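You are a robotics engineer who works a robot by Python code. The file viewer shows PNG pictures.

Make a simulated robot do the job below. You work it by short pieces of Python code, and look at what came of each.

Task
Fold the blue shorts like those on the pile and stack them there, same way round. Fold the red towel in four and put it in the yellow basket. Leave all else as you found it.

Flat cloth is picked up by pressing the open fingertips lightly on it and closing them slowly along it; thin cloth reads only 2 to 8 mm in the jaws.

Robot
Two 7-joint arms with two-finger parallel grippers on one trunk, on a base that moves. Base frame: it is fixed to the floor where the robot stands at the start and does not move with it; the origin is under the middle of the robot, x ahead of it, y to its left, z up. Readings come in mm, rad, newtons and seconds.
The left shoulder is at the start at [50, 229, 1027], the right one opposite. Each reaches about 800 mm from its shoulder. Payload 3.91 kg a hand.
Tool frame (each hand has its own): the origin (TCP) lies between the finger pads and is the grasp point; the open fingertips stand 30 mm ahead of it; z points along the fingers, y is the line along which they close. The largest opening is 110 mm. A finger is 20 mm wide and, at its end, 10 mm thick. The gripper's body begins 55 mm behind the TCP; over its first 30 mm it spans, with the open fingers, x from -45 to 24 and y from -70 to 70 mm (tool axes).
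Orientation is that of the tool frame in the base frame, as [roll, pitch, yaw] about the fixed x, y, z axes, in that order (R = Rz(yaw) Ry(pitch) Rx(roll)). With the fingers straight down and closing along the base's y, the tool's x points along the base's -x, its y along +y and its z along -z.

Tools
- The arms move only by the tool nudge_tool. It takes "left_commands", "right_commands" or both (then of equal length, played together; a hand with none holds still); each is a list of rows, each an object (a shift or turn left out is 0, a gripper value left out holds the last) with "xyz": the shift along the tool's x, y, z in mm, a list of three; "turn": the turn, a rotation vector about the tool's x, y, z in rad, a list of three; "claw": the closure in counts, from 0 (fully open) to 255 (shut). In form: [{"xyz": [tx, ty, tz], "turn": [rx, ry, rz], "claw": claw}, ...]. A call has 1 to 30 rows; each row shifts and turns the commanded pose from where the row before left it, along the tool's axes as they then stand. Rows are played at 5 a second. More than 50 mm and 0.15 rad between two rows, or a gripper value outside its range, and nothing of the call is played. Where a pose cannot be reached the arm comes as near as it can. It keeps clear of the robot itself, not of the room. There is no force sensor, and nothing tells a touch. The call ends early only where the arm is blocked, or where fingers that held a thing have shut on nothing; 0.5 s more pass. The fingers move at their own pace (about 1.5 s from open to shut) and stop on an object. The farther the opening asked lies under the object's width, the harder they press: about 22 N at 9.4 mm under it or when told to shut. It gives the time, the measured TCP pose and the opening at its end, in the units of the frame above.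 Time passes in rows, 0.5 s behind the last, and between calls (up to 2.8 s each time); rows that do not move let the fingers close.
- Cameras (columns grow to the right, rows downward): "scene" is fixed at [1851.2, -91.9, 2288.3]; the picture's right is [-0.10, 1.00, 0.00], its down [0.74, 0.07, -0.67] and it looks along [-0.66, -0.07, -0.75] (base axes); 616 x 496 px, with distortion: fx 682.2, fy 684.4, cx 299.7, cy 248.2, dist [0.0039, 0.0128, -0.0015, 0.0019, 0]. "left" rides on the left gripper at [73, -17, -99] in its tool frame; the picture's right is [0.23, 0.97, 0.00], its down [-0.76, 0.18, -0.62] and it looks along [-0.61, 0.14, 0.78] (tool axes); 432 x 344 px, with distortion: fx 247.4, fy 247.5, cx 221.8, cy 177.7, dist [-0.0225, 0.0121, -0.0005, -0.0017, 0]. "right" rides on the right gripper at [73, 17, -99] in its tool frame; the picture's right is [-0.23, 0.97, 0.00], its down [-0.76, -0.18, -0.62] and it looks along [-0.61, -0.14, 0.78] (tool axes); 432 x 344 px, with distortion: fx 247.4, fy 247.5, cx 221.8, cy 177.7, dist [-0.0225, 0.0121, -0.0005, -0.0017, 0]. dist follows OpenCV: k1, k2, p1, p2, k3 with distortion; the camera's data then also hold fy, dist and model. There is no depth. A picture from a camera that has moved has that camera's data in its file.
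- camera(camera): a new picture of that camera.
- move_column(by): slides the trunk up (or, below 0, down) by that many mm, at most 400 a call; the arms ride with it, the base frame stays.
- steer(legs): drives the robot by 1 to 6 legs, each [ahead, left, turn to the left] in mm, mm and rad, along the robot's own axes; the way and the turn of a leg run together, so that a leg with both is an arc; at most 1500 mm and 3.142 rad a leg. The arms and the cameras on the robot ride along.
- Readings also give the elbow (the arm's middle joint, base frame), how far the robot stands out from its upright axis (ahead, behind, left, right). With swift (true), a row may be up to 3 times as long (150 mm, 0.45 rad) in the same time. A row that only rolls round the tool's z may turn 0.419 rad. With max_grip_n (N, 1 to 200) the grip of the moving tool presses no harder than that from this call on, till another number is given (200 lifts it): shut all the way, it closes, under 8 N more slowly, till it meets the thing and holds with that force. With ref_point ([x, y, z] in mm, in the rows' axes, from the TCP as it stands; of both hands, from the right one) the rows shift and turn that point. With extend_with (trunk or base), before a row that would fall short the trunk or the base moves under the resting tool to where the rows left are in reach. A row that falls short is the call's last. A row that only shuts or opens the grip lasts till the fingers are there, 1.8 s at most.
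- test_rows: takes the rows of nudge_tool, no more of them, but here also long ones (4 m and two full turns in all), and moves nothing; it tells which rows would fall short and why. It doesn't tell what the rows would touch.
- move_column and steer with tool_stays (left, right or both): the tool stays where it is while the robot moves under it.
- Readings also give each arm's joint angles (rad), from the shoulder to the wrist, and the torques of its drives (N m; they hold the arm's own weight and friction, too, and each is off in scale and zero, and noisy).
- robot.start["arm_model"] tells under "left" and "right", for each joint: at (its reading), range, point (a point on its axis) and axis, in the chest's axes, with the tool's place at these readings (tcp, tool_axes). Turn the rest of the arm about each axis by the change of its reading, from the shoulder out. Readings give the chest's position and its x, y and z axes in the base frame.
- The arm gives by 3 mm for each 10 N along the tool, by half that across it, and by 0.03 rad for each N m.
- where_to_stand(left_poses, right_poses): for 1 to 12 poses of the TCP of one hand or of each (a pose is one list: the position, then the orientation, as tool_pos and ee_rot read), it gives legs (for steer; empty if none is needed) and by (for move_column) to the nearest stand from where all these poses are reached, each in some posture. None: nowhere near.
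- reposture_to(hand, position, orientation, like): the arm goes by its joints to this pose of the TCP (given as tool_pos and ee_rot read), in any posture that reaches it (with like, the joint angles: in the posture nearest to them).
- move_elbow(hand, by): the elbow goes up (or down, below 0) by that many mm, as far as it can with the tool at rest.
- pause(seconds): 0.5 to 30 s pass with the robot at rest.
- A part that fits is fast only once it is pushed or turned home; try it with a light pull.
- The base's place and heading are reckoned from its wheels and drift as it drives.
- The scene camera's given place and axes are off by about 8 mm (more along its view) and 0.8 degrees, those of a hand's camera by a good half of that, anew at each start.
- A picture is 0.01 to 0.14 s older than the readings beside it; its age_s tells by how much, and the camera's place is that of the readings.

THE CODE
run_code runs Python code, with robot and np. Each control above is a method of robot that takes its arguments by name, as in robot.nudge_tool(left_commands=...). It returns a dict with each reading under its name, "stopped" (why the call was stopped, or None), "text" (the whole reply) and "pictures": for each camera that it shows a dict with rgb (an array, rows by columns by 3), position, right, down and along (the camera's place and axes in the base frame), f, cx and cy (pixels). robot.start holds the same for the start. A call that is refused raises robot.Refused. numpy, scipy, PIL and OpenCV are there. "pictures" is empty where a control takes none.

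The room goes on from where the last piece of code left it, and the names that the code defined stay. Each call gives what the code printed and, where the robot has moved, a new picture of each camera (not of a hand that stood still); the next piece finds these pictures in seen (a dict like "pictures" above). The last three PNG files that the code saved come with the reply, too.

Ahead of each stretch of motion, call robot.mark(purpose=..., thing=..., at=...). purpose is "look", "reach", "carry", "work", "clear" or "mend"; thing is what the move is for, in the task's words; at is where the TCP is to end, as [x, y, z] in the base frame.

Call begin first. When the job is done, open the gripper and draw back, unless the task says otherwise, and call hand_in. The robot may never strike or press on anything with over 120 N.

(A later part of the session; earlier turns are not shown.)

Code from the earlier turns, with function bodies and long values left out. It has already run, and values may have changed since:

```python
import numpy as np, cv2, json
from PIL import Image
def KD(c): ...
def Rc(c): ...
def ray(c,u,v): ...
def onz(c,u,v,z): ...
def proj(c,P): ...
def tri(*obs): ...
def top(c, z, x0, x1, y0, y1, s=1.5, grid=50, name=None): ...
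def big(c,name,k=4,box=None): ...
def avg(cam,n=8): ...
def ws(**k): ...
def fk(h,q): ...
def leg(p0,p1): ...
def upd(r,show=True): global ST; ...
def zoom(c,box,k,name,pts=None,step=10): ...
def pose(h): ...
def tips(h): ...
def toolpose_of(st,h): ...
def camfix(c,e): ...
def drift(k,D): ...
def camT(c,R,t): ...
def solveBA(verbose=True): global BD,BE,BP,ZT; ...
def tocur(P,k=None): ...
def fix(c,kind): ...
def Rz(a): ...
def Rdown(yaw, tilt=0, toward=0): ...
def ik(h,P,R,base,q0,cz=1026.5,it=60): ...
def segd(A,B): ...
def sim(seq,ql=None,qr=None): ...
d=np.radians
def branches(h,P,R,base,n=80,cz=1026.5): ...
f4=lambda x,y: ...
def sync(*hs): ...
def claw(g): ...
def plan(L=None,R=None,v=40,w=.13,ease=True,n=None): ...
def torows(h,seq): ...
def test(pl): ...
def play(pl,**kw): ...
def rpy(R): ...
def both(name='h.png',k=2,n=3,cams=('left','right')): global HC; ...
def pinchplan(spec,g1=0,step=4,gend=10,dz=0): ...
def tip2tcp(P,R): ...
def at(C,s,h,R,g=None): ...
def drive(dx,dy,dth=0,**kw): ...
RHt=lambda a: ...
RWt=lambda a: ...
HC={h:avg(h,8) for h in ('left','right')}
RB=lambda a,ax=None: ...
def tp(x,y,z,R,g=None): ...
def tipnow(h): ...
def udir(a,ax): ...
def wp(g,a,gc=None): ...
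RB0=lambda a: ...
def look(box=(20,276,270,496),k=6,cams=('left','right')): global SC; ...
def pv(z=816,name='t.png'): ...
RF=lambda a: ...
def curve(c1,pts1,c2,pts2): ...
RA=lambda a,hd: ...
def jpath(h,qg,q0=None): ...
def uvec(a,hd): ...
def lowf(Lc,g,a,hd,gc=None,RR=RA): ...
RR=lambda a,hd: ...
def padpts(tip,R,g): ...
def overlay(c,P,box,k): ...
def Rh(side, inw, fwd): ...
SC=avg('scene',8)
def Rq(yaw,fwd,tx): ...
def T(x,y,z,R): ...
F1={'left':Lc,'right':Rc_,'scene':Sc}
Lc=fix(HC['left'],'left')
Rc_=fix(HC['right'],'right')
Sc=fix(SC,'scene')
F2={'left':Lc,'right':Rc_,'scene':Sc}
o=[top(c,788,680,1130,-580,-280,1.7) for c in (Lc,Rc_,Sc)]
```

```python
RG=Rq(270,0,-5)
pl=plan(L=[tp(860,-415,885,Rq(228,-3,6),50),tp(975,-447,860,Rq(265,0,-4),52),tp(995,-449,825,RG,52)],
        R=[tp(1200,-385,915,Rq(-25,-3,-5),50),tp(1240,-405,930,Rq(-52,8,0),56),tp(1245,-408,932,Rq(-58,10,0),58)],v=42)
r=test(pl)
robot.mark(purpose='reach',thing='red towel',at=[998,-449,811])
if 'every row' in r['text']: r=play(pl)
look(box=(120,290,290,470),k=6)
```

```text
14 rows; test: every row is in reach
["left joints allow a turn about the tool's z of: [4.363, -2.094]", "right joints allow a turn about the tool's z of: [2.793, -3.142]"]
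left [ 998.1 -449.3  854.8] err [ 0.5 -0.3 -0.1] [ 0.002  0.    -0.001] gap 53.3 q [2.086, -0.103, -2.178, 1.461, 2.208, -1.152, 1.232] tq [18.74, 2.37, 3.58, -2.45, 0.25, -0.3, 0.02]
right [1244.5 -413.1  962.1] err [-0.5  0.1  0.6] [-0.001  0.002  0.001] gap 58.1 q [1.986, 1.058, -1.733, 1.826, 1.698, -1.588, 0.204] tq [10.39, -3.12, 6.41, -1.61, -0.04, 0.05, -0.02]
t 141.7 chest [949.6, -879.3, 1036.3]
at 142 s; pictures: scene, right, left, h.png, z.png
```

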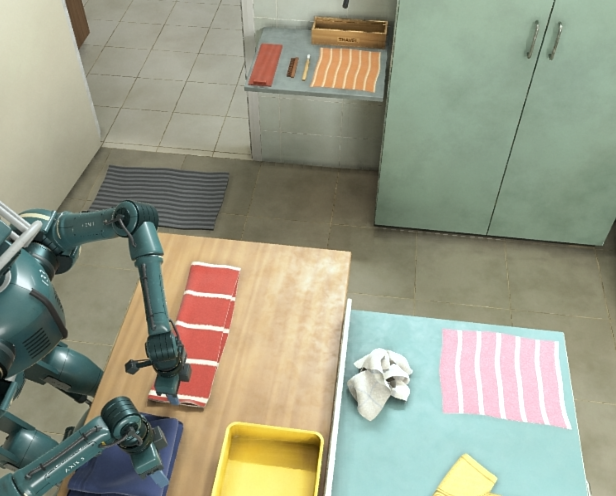

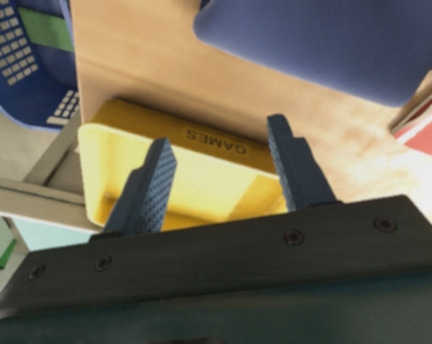

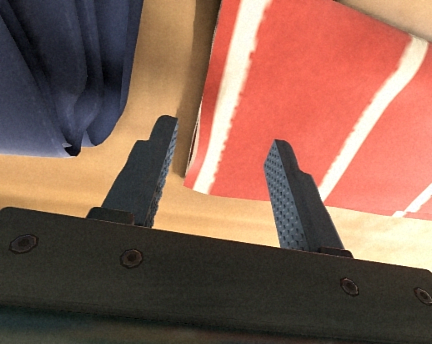

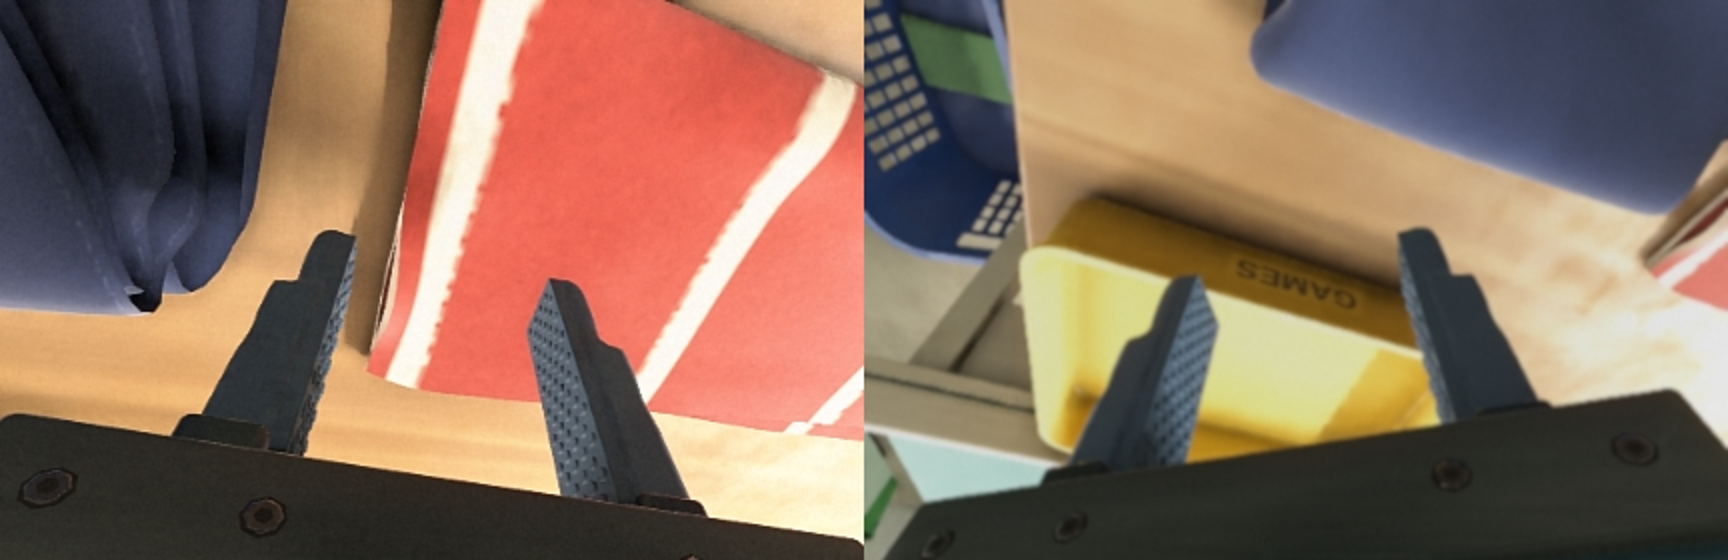

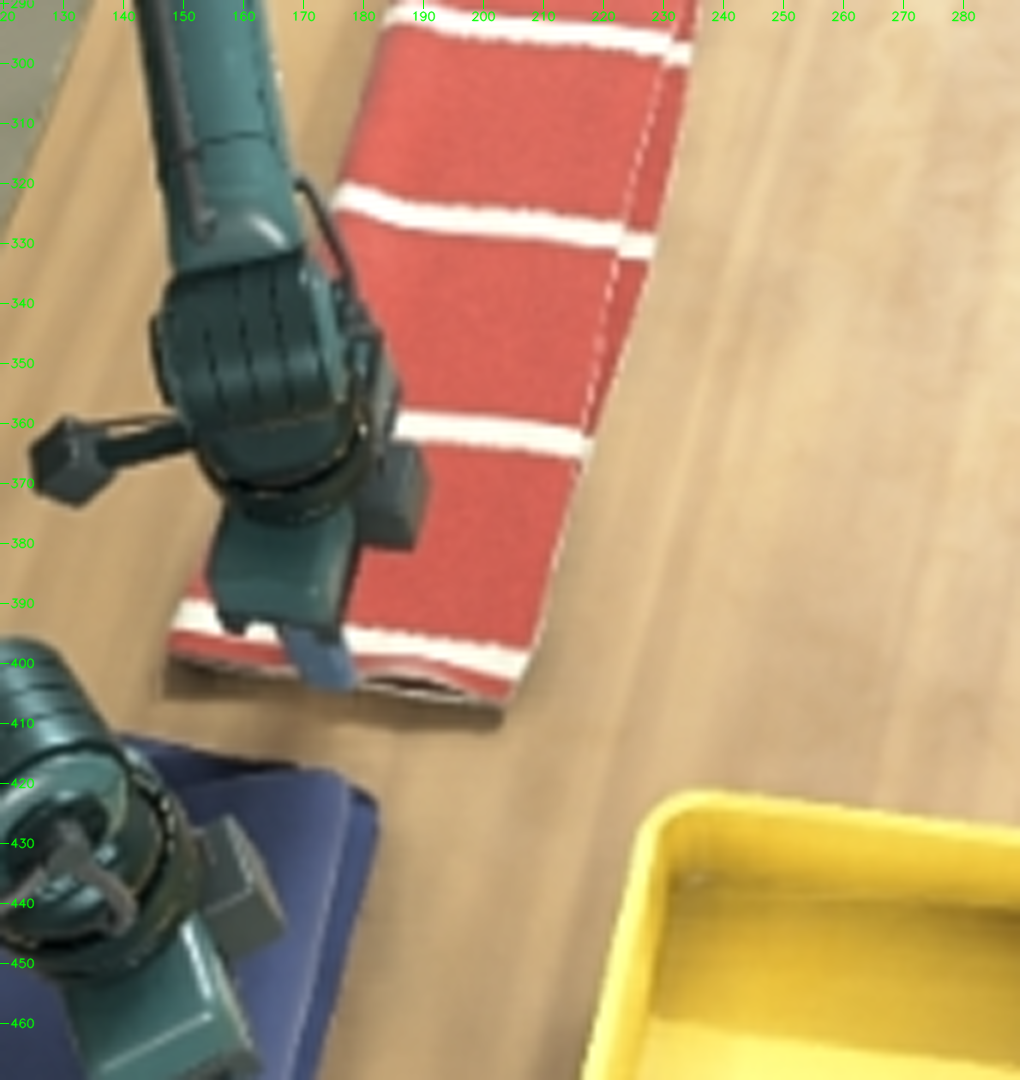

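```python
Lc=fix(HC['left'],'left');Rc_=fix(HC['right'],'right');Sc=fix(SC,'scene')
F3={'left':Lc,'right':Rc_,'scene':Sc}
o=[top(c,z,930,1110,-560,-350,3,grid=20) for c,z in ((Lc,786),(Lc,794))]
Image.fromarray(np.concatenate(o,1)).save('b.png')
p,R=pose('left');g=53.3
tips=[p+R@np.array([x,s*g/2,30]) for s in(-1,1) for x in(-10,10)]
print(np.round(tips,1))
zoom(HC['left'],(120,60,340,220),6,'a.png',pts=np.r_[proj(Lc,tips),proj(Lc,[t+[0,0,-41] for t in tips])])
```

```text
[[1022.  -439.3  822.6]
 [1022.  -459.3  822.6]
 [ 968.9 -439.2  827.3]
 [ 968.9 -459.2  827.2]]
at 142 s; pictures: b.png, a.png
```

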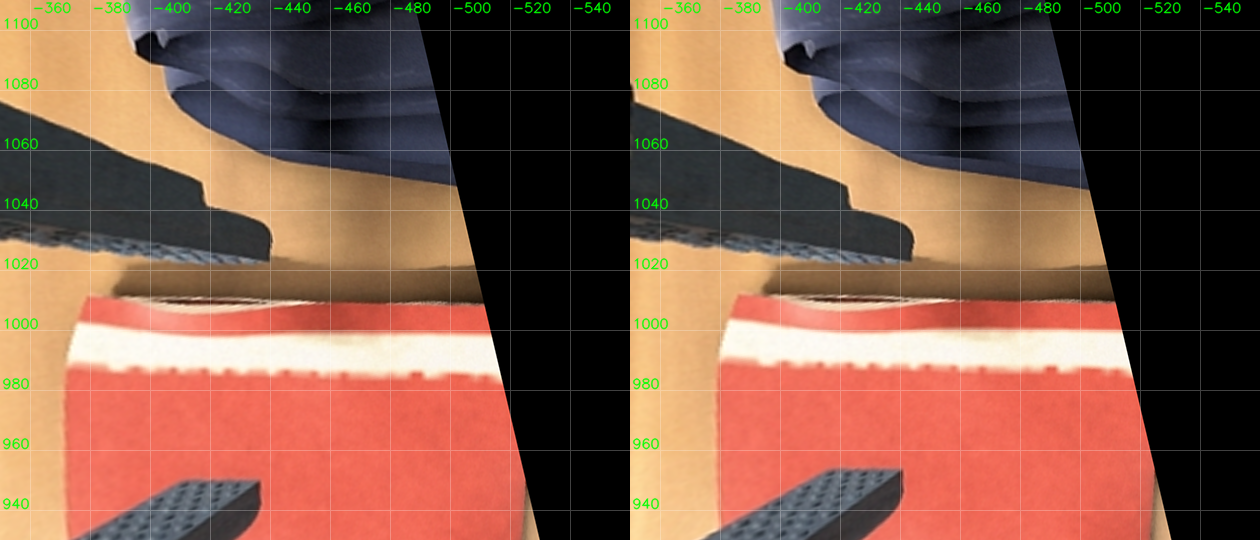

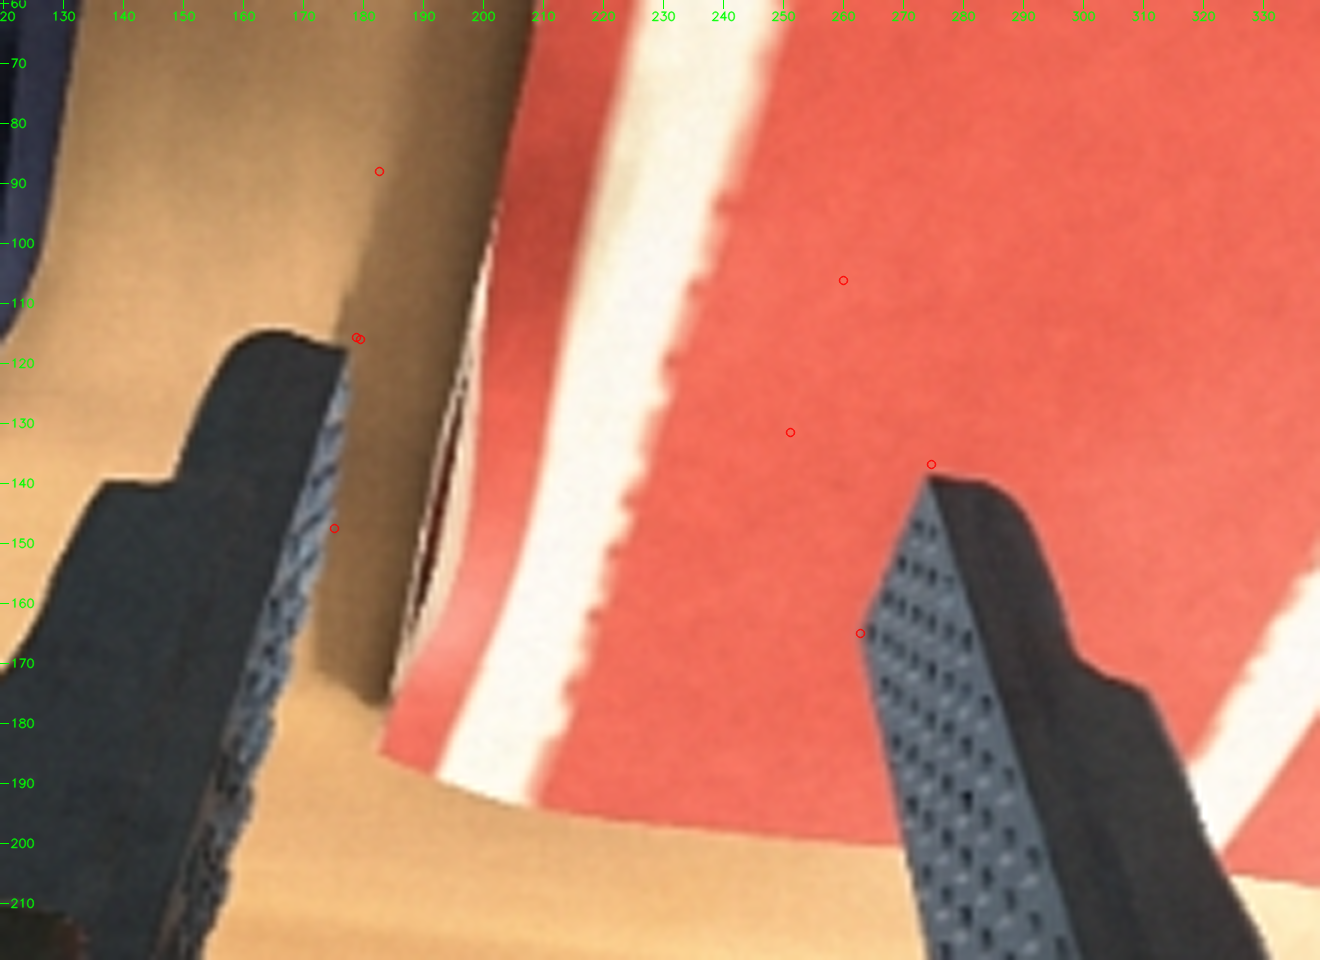

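```python
pl=plan(L=[tp(991,-452,800,RG,52),tp(990.5,-452,782,RG,52)],v=14)
r=play(pl)
both(cams=('left',))
```

```text
["left joints allow a turn about the tool's z of: [4.363, -1.92]"]
left [ 993.7 -452.5  815.1] err [ 0.6 -0.5  3.2] [ 0.     0.001 -0.001] gap 53.3 q [1.988, -0.093, -2.183, 1.48, 2.098, -1.114, 1.288] tq [15.7, 1.99, 2.03, -1.62, 0.07, 0.15, -0.01]
t 143.2 chest [949.5, -879.7, 1036.3]
at 143 s; pictures: scene, left, h.png
```

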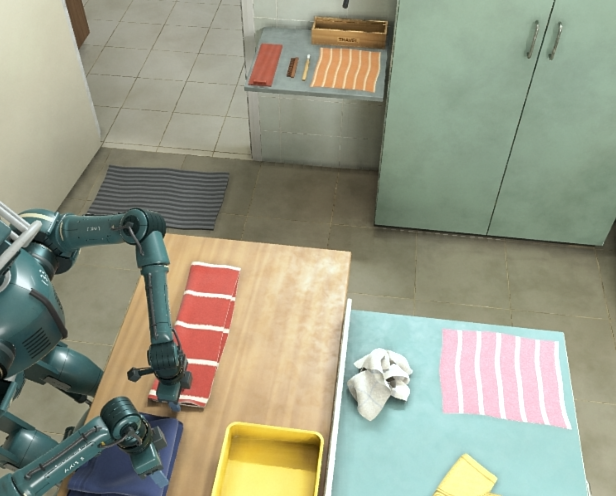

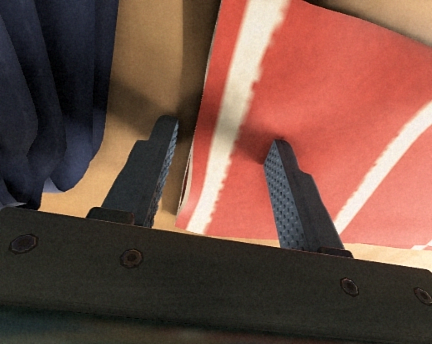

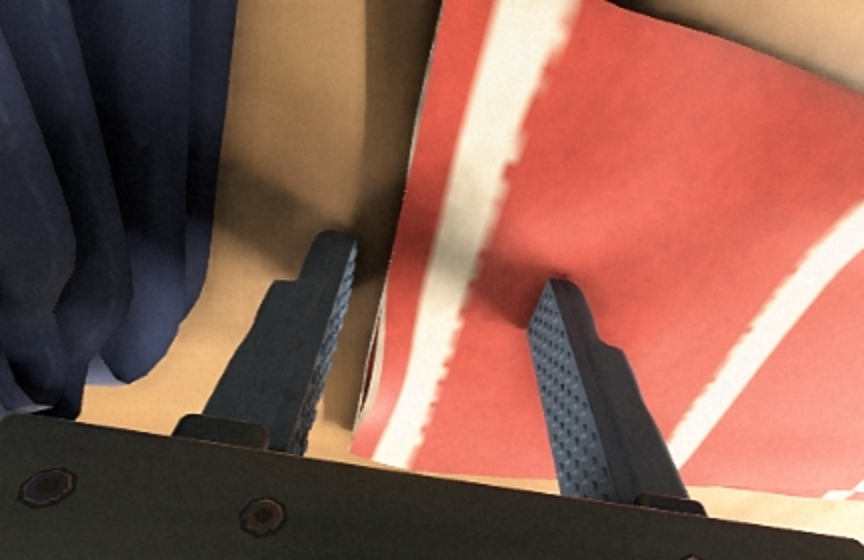

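```python
robot.mark(purpose='work',thing='red towel',at=[970,-452,815])
pl=pinchplan({'left':((-1,0,0),1)},g1=0)
print(len(pl['left']))
r=play(pl)
look(box=(120,310,260,440),k=7,cams=('left',))
```

```text
13
["left joints allow a turn about the tool's z of: [4.363, -1.92]"]
left [ 973.1 -451.6  816.9] err [2.5 0.4 5. ] [ 0.007 -0.002 -0.   ] gap 10.0 q [2.005, -0.031, -2.192, 1.546, 2.073, -1.094, 1.293] tq [12.45, 1.88, -0.02, -1.25, 0.05, -0.54, -0.04]
t 145.9 chest [949.7, -879.8, 1036.1]
at 146 s; pictures: scene, left, h.png, z.png
```

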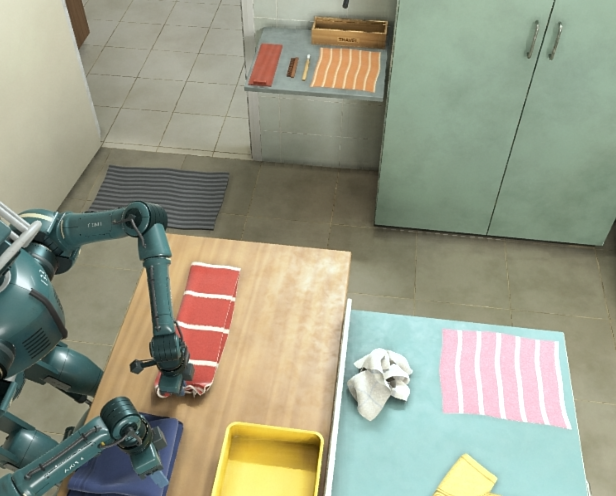

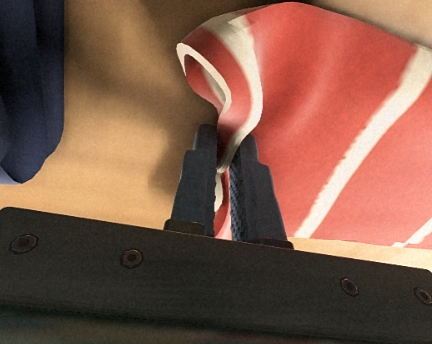

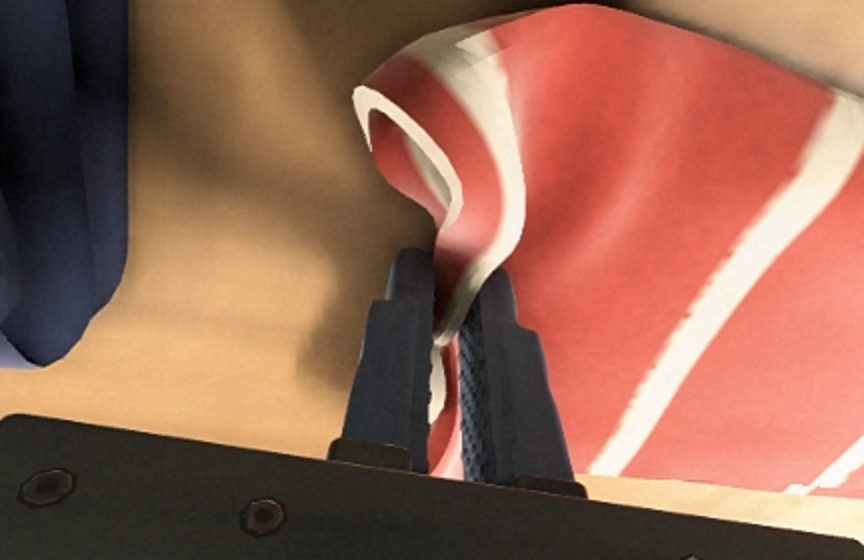

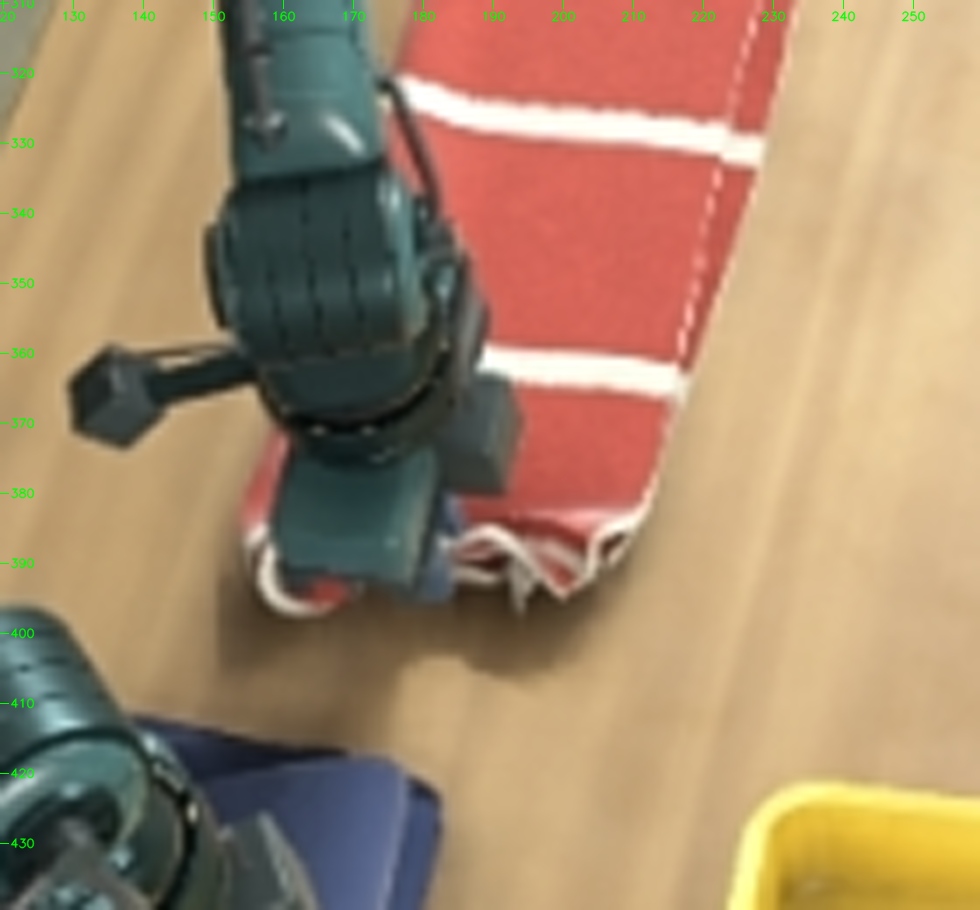

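```python
robot.mark(purpose='work',thing='red towel',at=[600,-449,830])
pl=plan(L=[tp(955,-452,825,Rq(270,0,-5)),tp(905,-452,885,Rq(270,0,-3)),tp(820,-451,925,Rq(270,0,3))],v=30)
r=test(pl)
if 'every row' in r['text']: r=play(pl)
look(box=(120,240,260,410),k=7)
```

```text
9 rows; test: every row is in reach
["left joints allow a turn about the tool's z of: [4.189, -2.269]"]
left [ 819.  -451.3  955. ] err [ 0.6 -0.3  0. ] [-0.002  0.002 -0.003] gap 7.4 q [2.297, 0.562, -2.138, 1.827, 2.162, -1.283, 1.004] tq [17.46, -0.81, 3.93, -1.73, 0.11, -0.09, 0.0]
t 148.2 chest [949.6, -879.3, 1035.4]
at 149 s; pictures: scene, left, h.png, z.png
```

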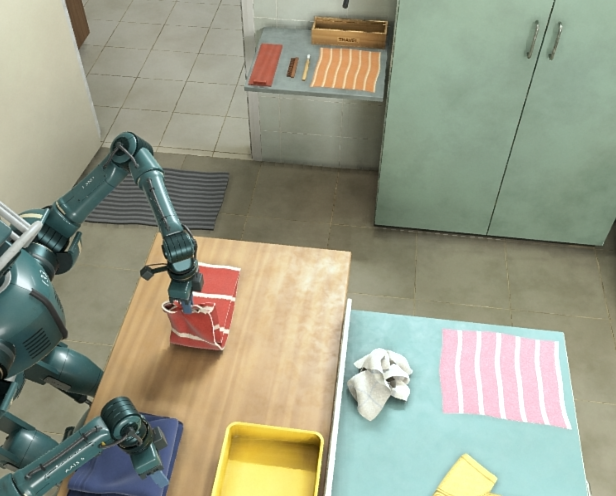

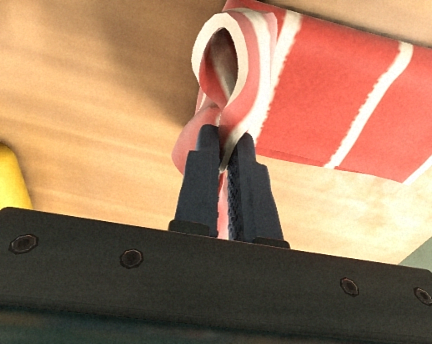

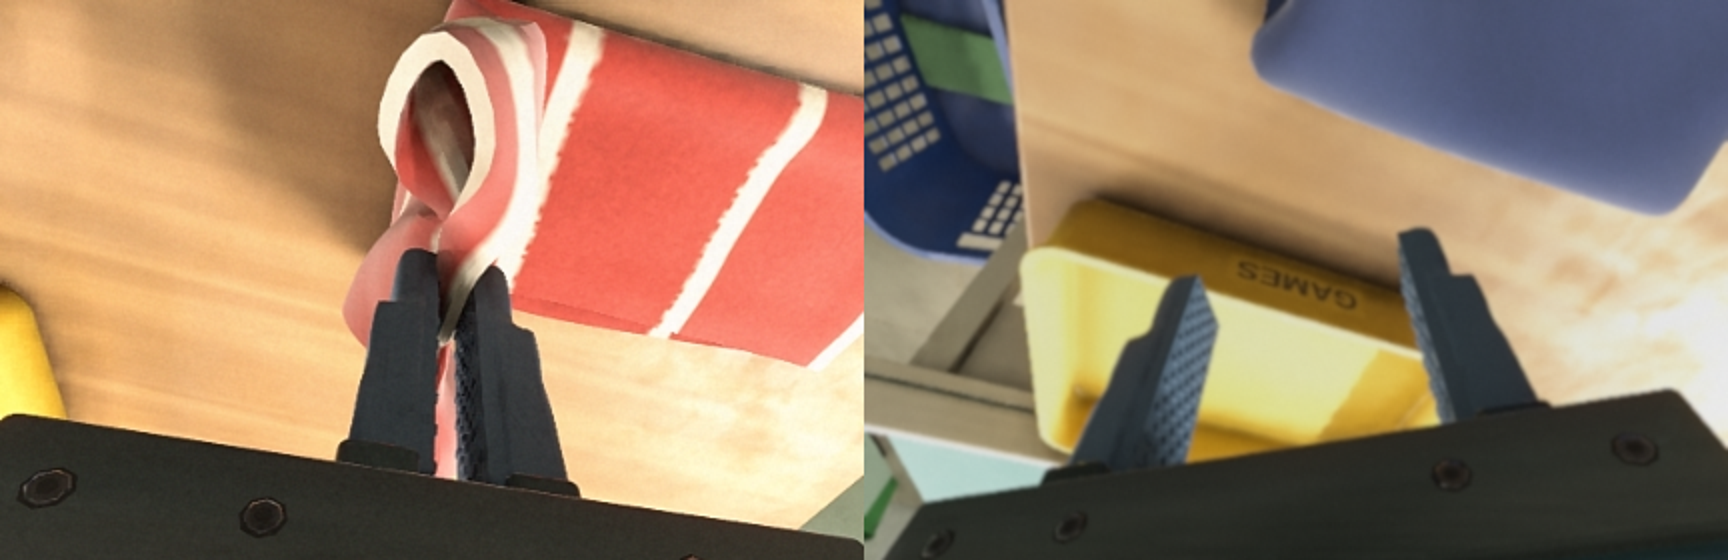

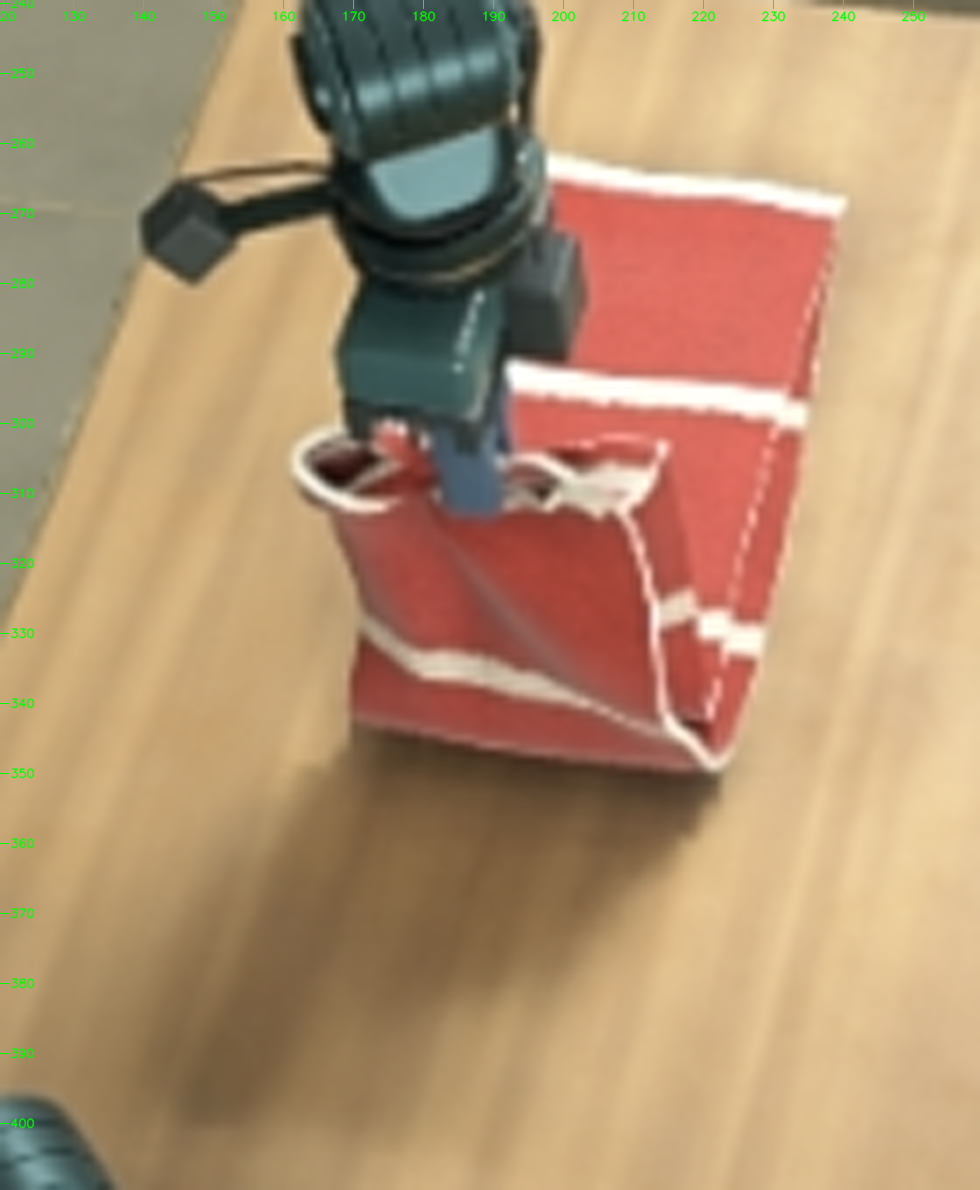

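```python
pl=plan(L=[tp(740,-450,915,Rq(270,0,15)),tp(665,-449,872,Rq(270,0,30)),tp(622,-448,830,Rq(270,0,42))],v=30)
r=test(pl)
if 'every row' in r['text']: r=play(pl)
look(box=(150,220,280,370),k=7,cams=('left',))
```

```text
10 rows; test: every row is in reach
["left joints allow a turn about the tool's z of: [2.967, -2.967]"]
left [ 602.5 -447.7  851.9] err [ 0.6  0.3 -0.4] [ 0.002  0.003 -0.004] gap 7.0 q [1.906, 1.314, -2.11, 1.592, 2.402, -1.25, 0.031] tq [12.87, -2.85, 5.36, -0.36, 0.85, -0.26, -0.06]
t 151.3 chest [949.5, -879.1, 1034.9]
at 152 s; pictures: scene, left, h.png, z.png
```

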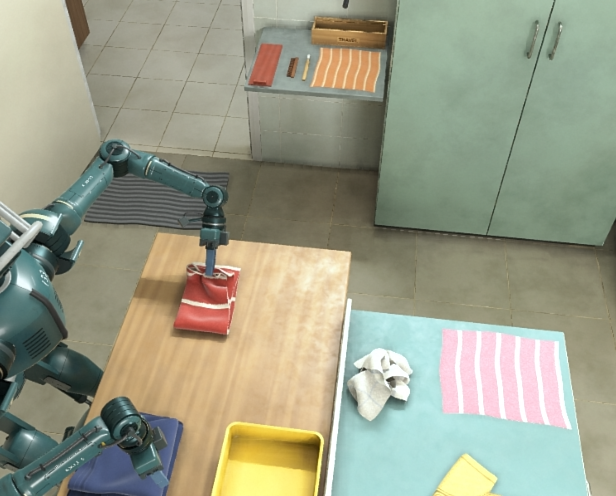

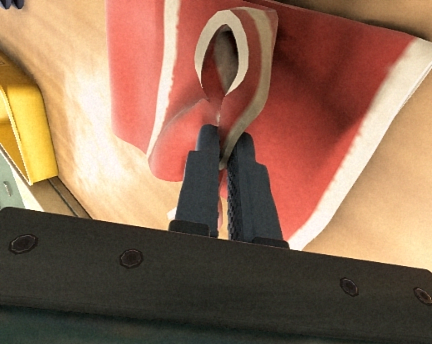

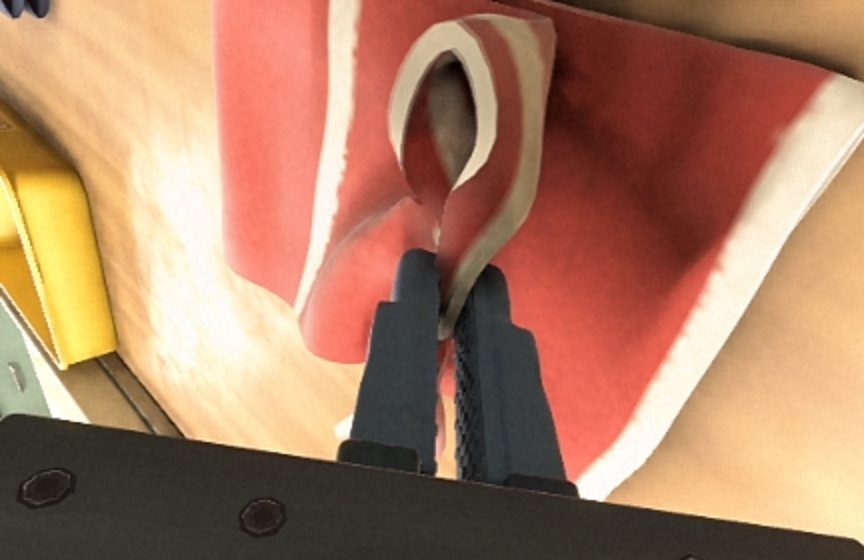

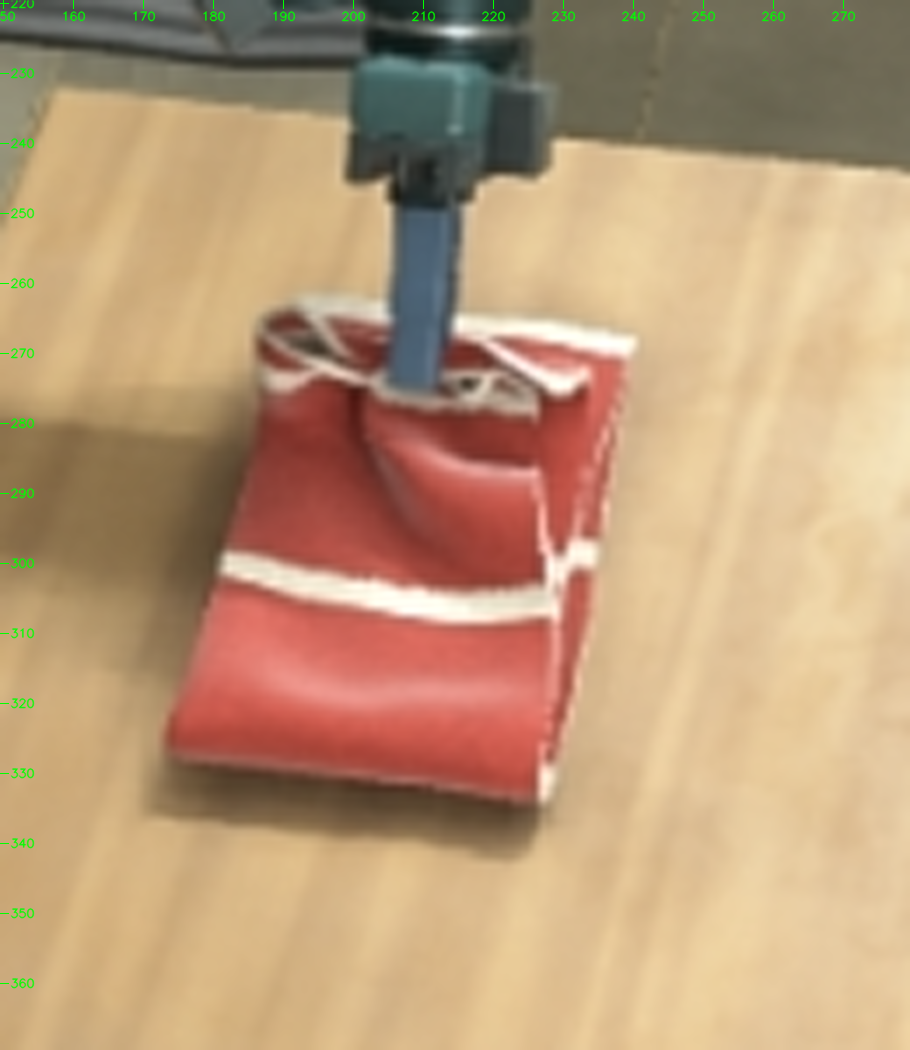

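```python
Lc=fix(HC['left'],'left');Sc=fix(SC,'scene')
o=[top(c,z,520,850,-560,-340,2.4,grid=20) for c,z in ((Lc,788),(Lc,802),(Sc,802))]
Image.fromarray(np.concatenate(o,1)).save('b.png')
curve(Lc,[(171,10),(168,50),(163,100),(155,145)],Sc,[(181,300),(190,302),(205,305),(217,306.5),(228,305.5)])
curve(Lc,[(107,10),(109,60),(112,130)],Sc,[(173,324),(200,328),(228,331)])
```

```text
(171, 10) [ 712.8 -494.5  801.2] 0.1
(168, 50) [ 714.5 -468.3  799.3] 0.2
(163, 100) [ 716.5 -427.9  798.3] 0.2
(155, 145) [ 715.  -384.1  804.2] 0.1
(107, 10) [ 795.1 -476.2  802.6] 0.3
(109, 60) [ 796.5 -433.9  802.1] 0.2
(112, 130) [ 795.1 -361.4  803.4] 3.4
at 152 s; pictures: b.png
```

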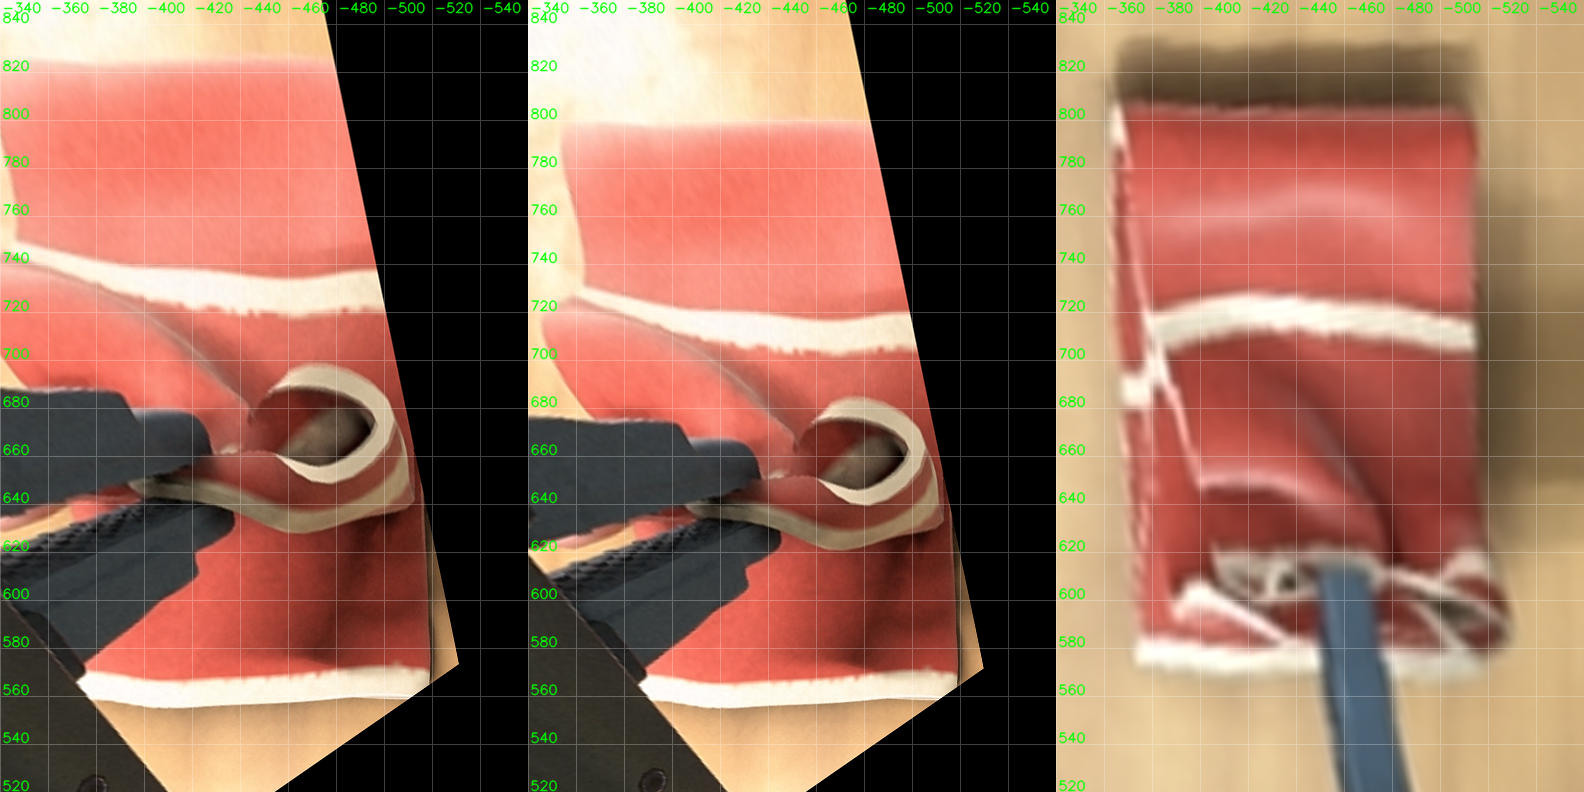

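```python
R50=Rq(270,0,50)
pl=plan(L=[tp(606,-447,816,Rq(270,0,47)),tp(595,-446,809,R50)],v=14)
u=np.array([np.cos(d(50)),0,np.sin(d(50))])
for g in (18,30,42,42):
    P=np.array([595,-446,809])+u*(g-7)/2
    pl['left'].append(tp(*P,R50,g))
r=test(pl)
if 'every row' in r['text']: r=play(pl)
look(box=(150,220,280,370),k=7,cams=('left',))
```

```text
8 rows; test: every row is in reach
["left joints allow a turn about the tool's z of: [2.967, -3.142]"]
left [ 583.6 -446.1  841.1] err [ 0.3 -0.1 -0.6] [-0.     0.003  0.002] gap 41.4 q [1.745, 1.319, -2.019, 1.459, 2.552, -1.307, -0.136] tq [13.34, -1.14, 5.05, -0.22, 0.98, -0.25, 0.05]
t 153.3 chest [949.6, -879.2, 1034.9]
at 153 s; pictures: scene, left, h.png, z.png
```

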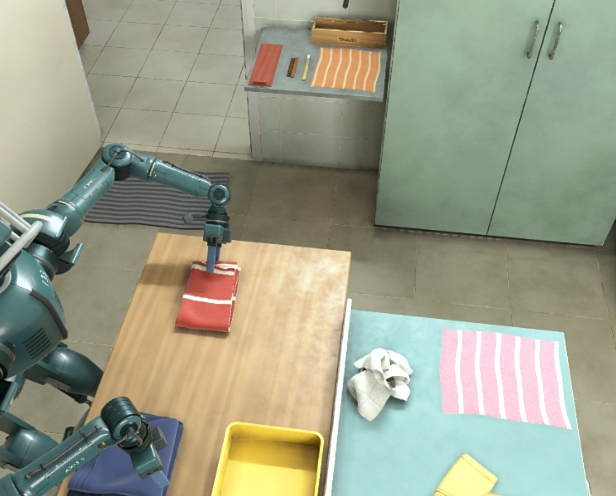

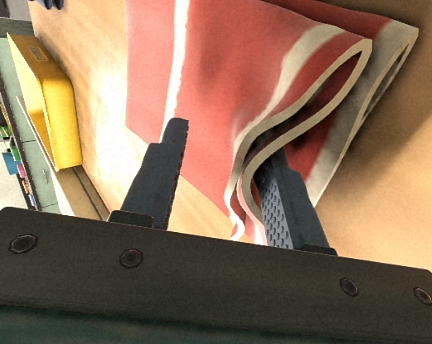

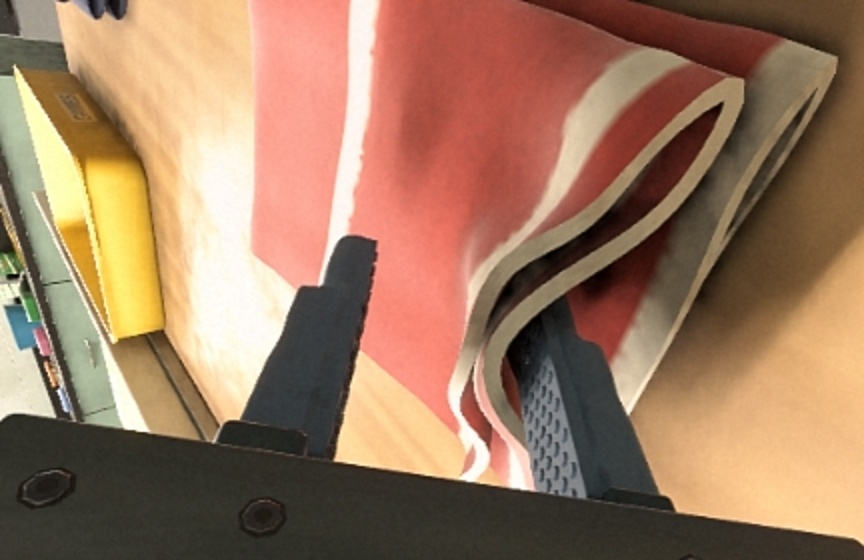

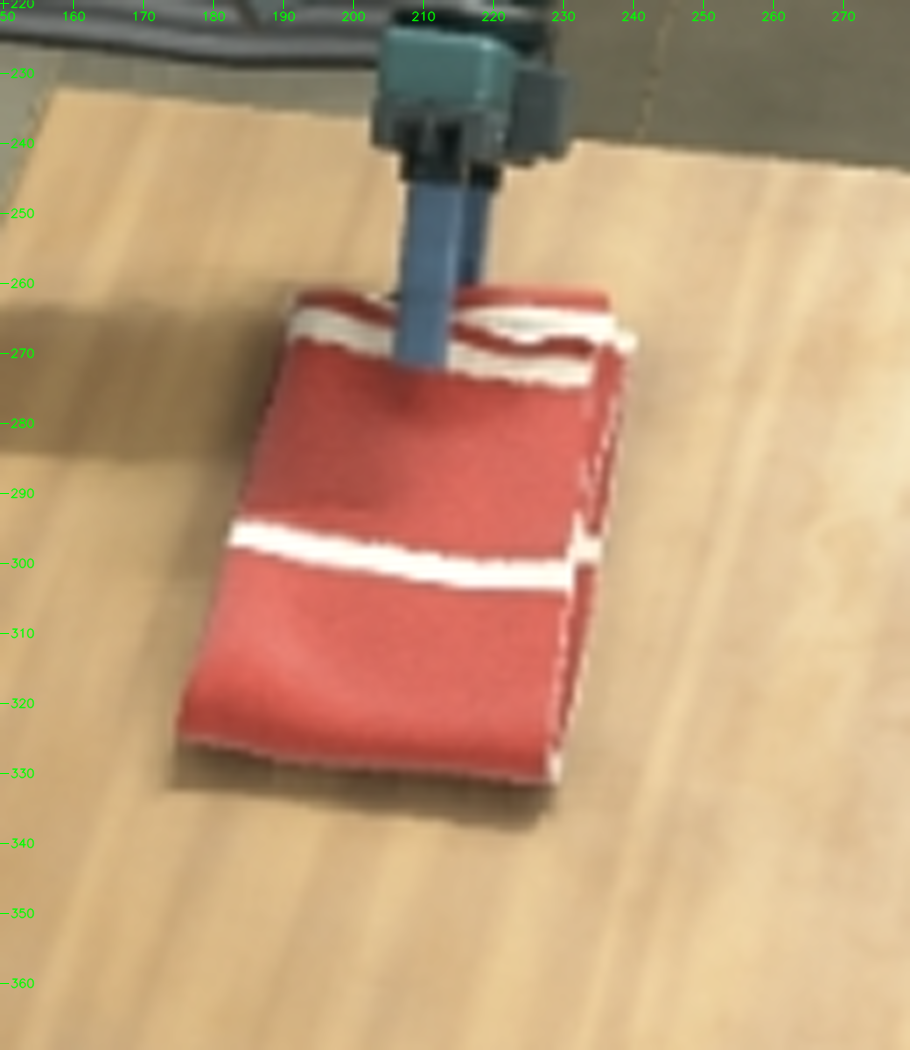

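```python
RP=Rq(-90,25,-10)
robot.mark(purpose='clear',thing='red towel',at=[515,-460,920])
pl=plan(L=[tp(575,-446,824,R50,42),tp(548,-446,830,Rq(270,0,48),42),tp(532,-450,860,Rq(270,0,40),42),tp(530,-460,895,Rq(270,0,30),42)],
        R=[tp(1190,-412,932,Rq(-64,13,-2),60),tp(1110,-420,928,Rq(-72,17,-4),62),tp(1000,-430,912,Rq(-81,21,-7),62),tp(900,-438,885,Rq(-88,24,-9),62)],v=38)
r=test(pl)
if 'every row' in r['text']: r=play(pl)
look(box=(150,220,280,370),k=7)
```

```text
11 rows; test: every row is in reach
["left joints allow a turn about the tool's z of: [3.142, -2.967]", "right joints allow a turn about the tool's z of: [1.571, -4.712]"]
left [ 514.7 -459.9  920.7] err [-0.3  0.1 -0.3] [-0.004  0.002 -0.   ] gap 41.4 q [1.988, 1.386, -1.909, 1.47, 2.159, -1.607, 0.103] tq [12.6, -4.83, 6.03, 0.01, 0.6, 0.01, 0.04]
right [ 903.8 -451.   911.8] err [-0.5 -0.8 -0.3] [-0.004 -0.001 -0.002] gap 61.0 q [1.876, 0.229, -1.716, 1.878, 1.396, -1.304, 1.705] tq [11.99, 1.63, 6.62, -1.36, -0.51, 0.2, -0.03]
t 155.9 chest [949.5, -879.2, 1035.9]
at 156 s; pictures: scene, right, left, h.png, z.png
```

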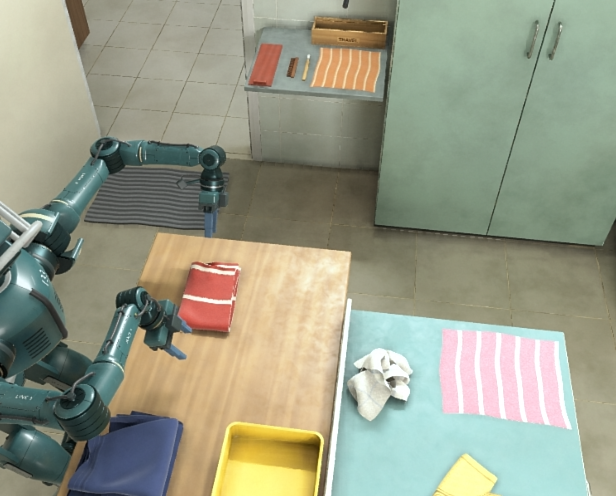

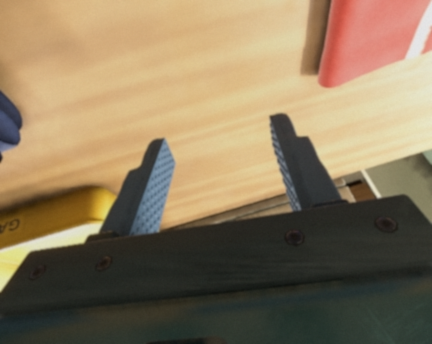

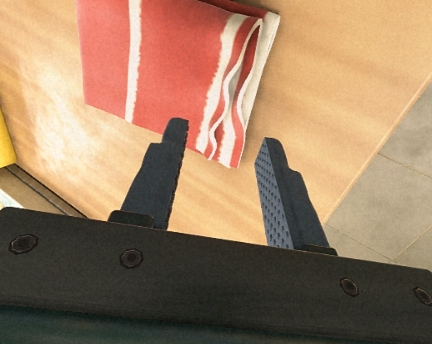

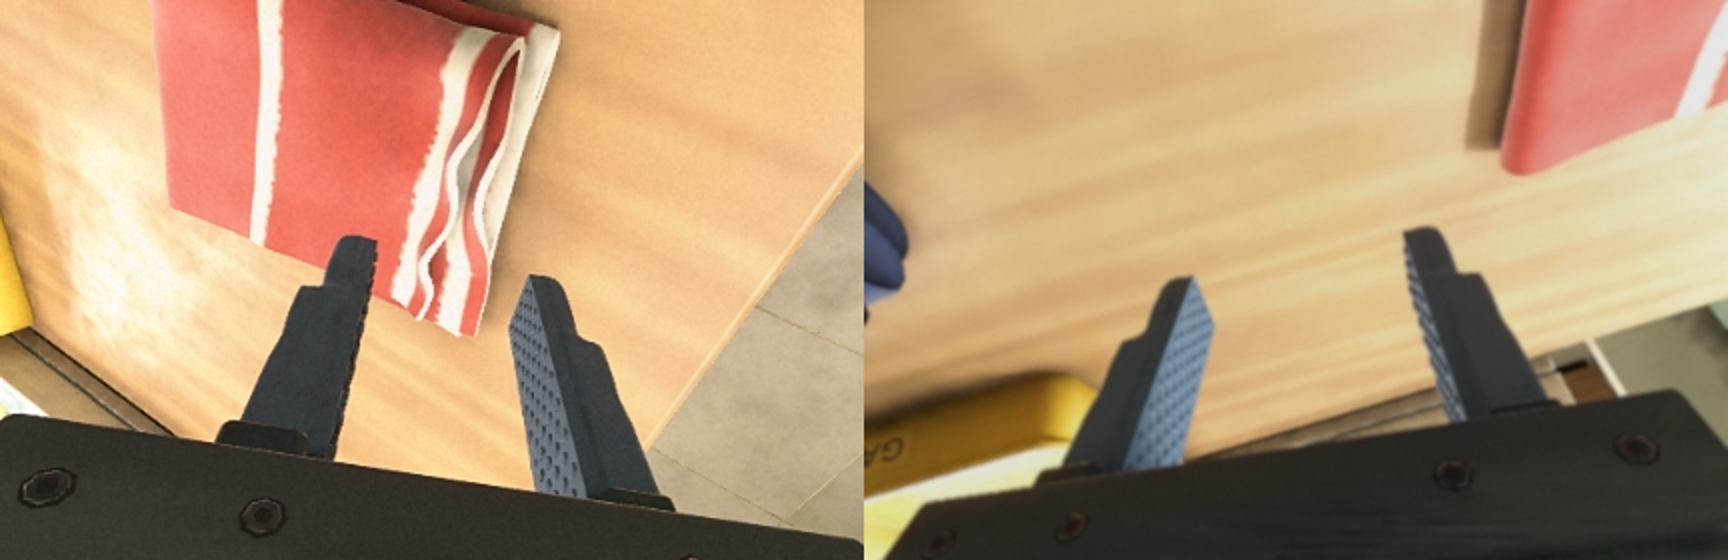

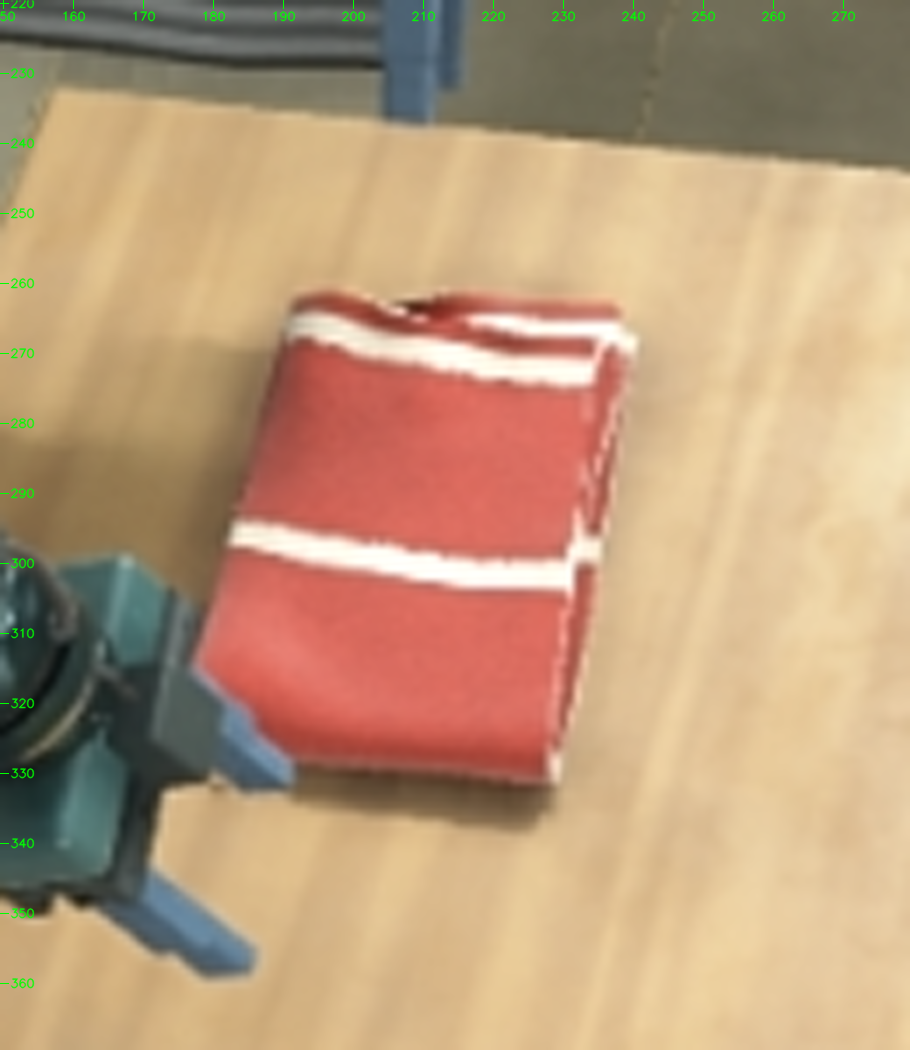

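```python
Lc=fix(HC['left'],'left');Rc_=fix(HC['right'],'right');Sc=fix(SC,'scene')
F4={'left':Lc,'right':Rc_,'scene':Sc}
o=[top(c,z,520,850,-560,-340,2.4,grid=20) for c,z in ((Lc,798),(Rc_,792),(Sc,798))]
Image.fromarray(np.concatenate(o,1)).save('b.png')
o=[top(c,838,1040,1420,-340,-50,2.4,grid=20) for c in (F3['right'],Sc)]
Image.fromarray(np.concatenate(o,1)).save('a.png')
```

```text
at 156 s; pictures: b.png, a.png
```

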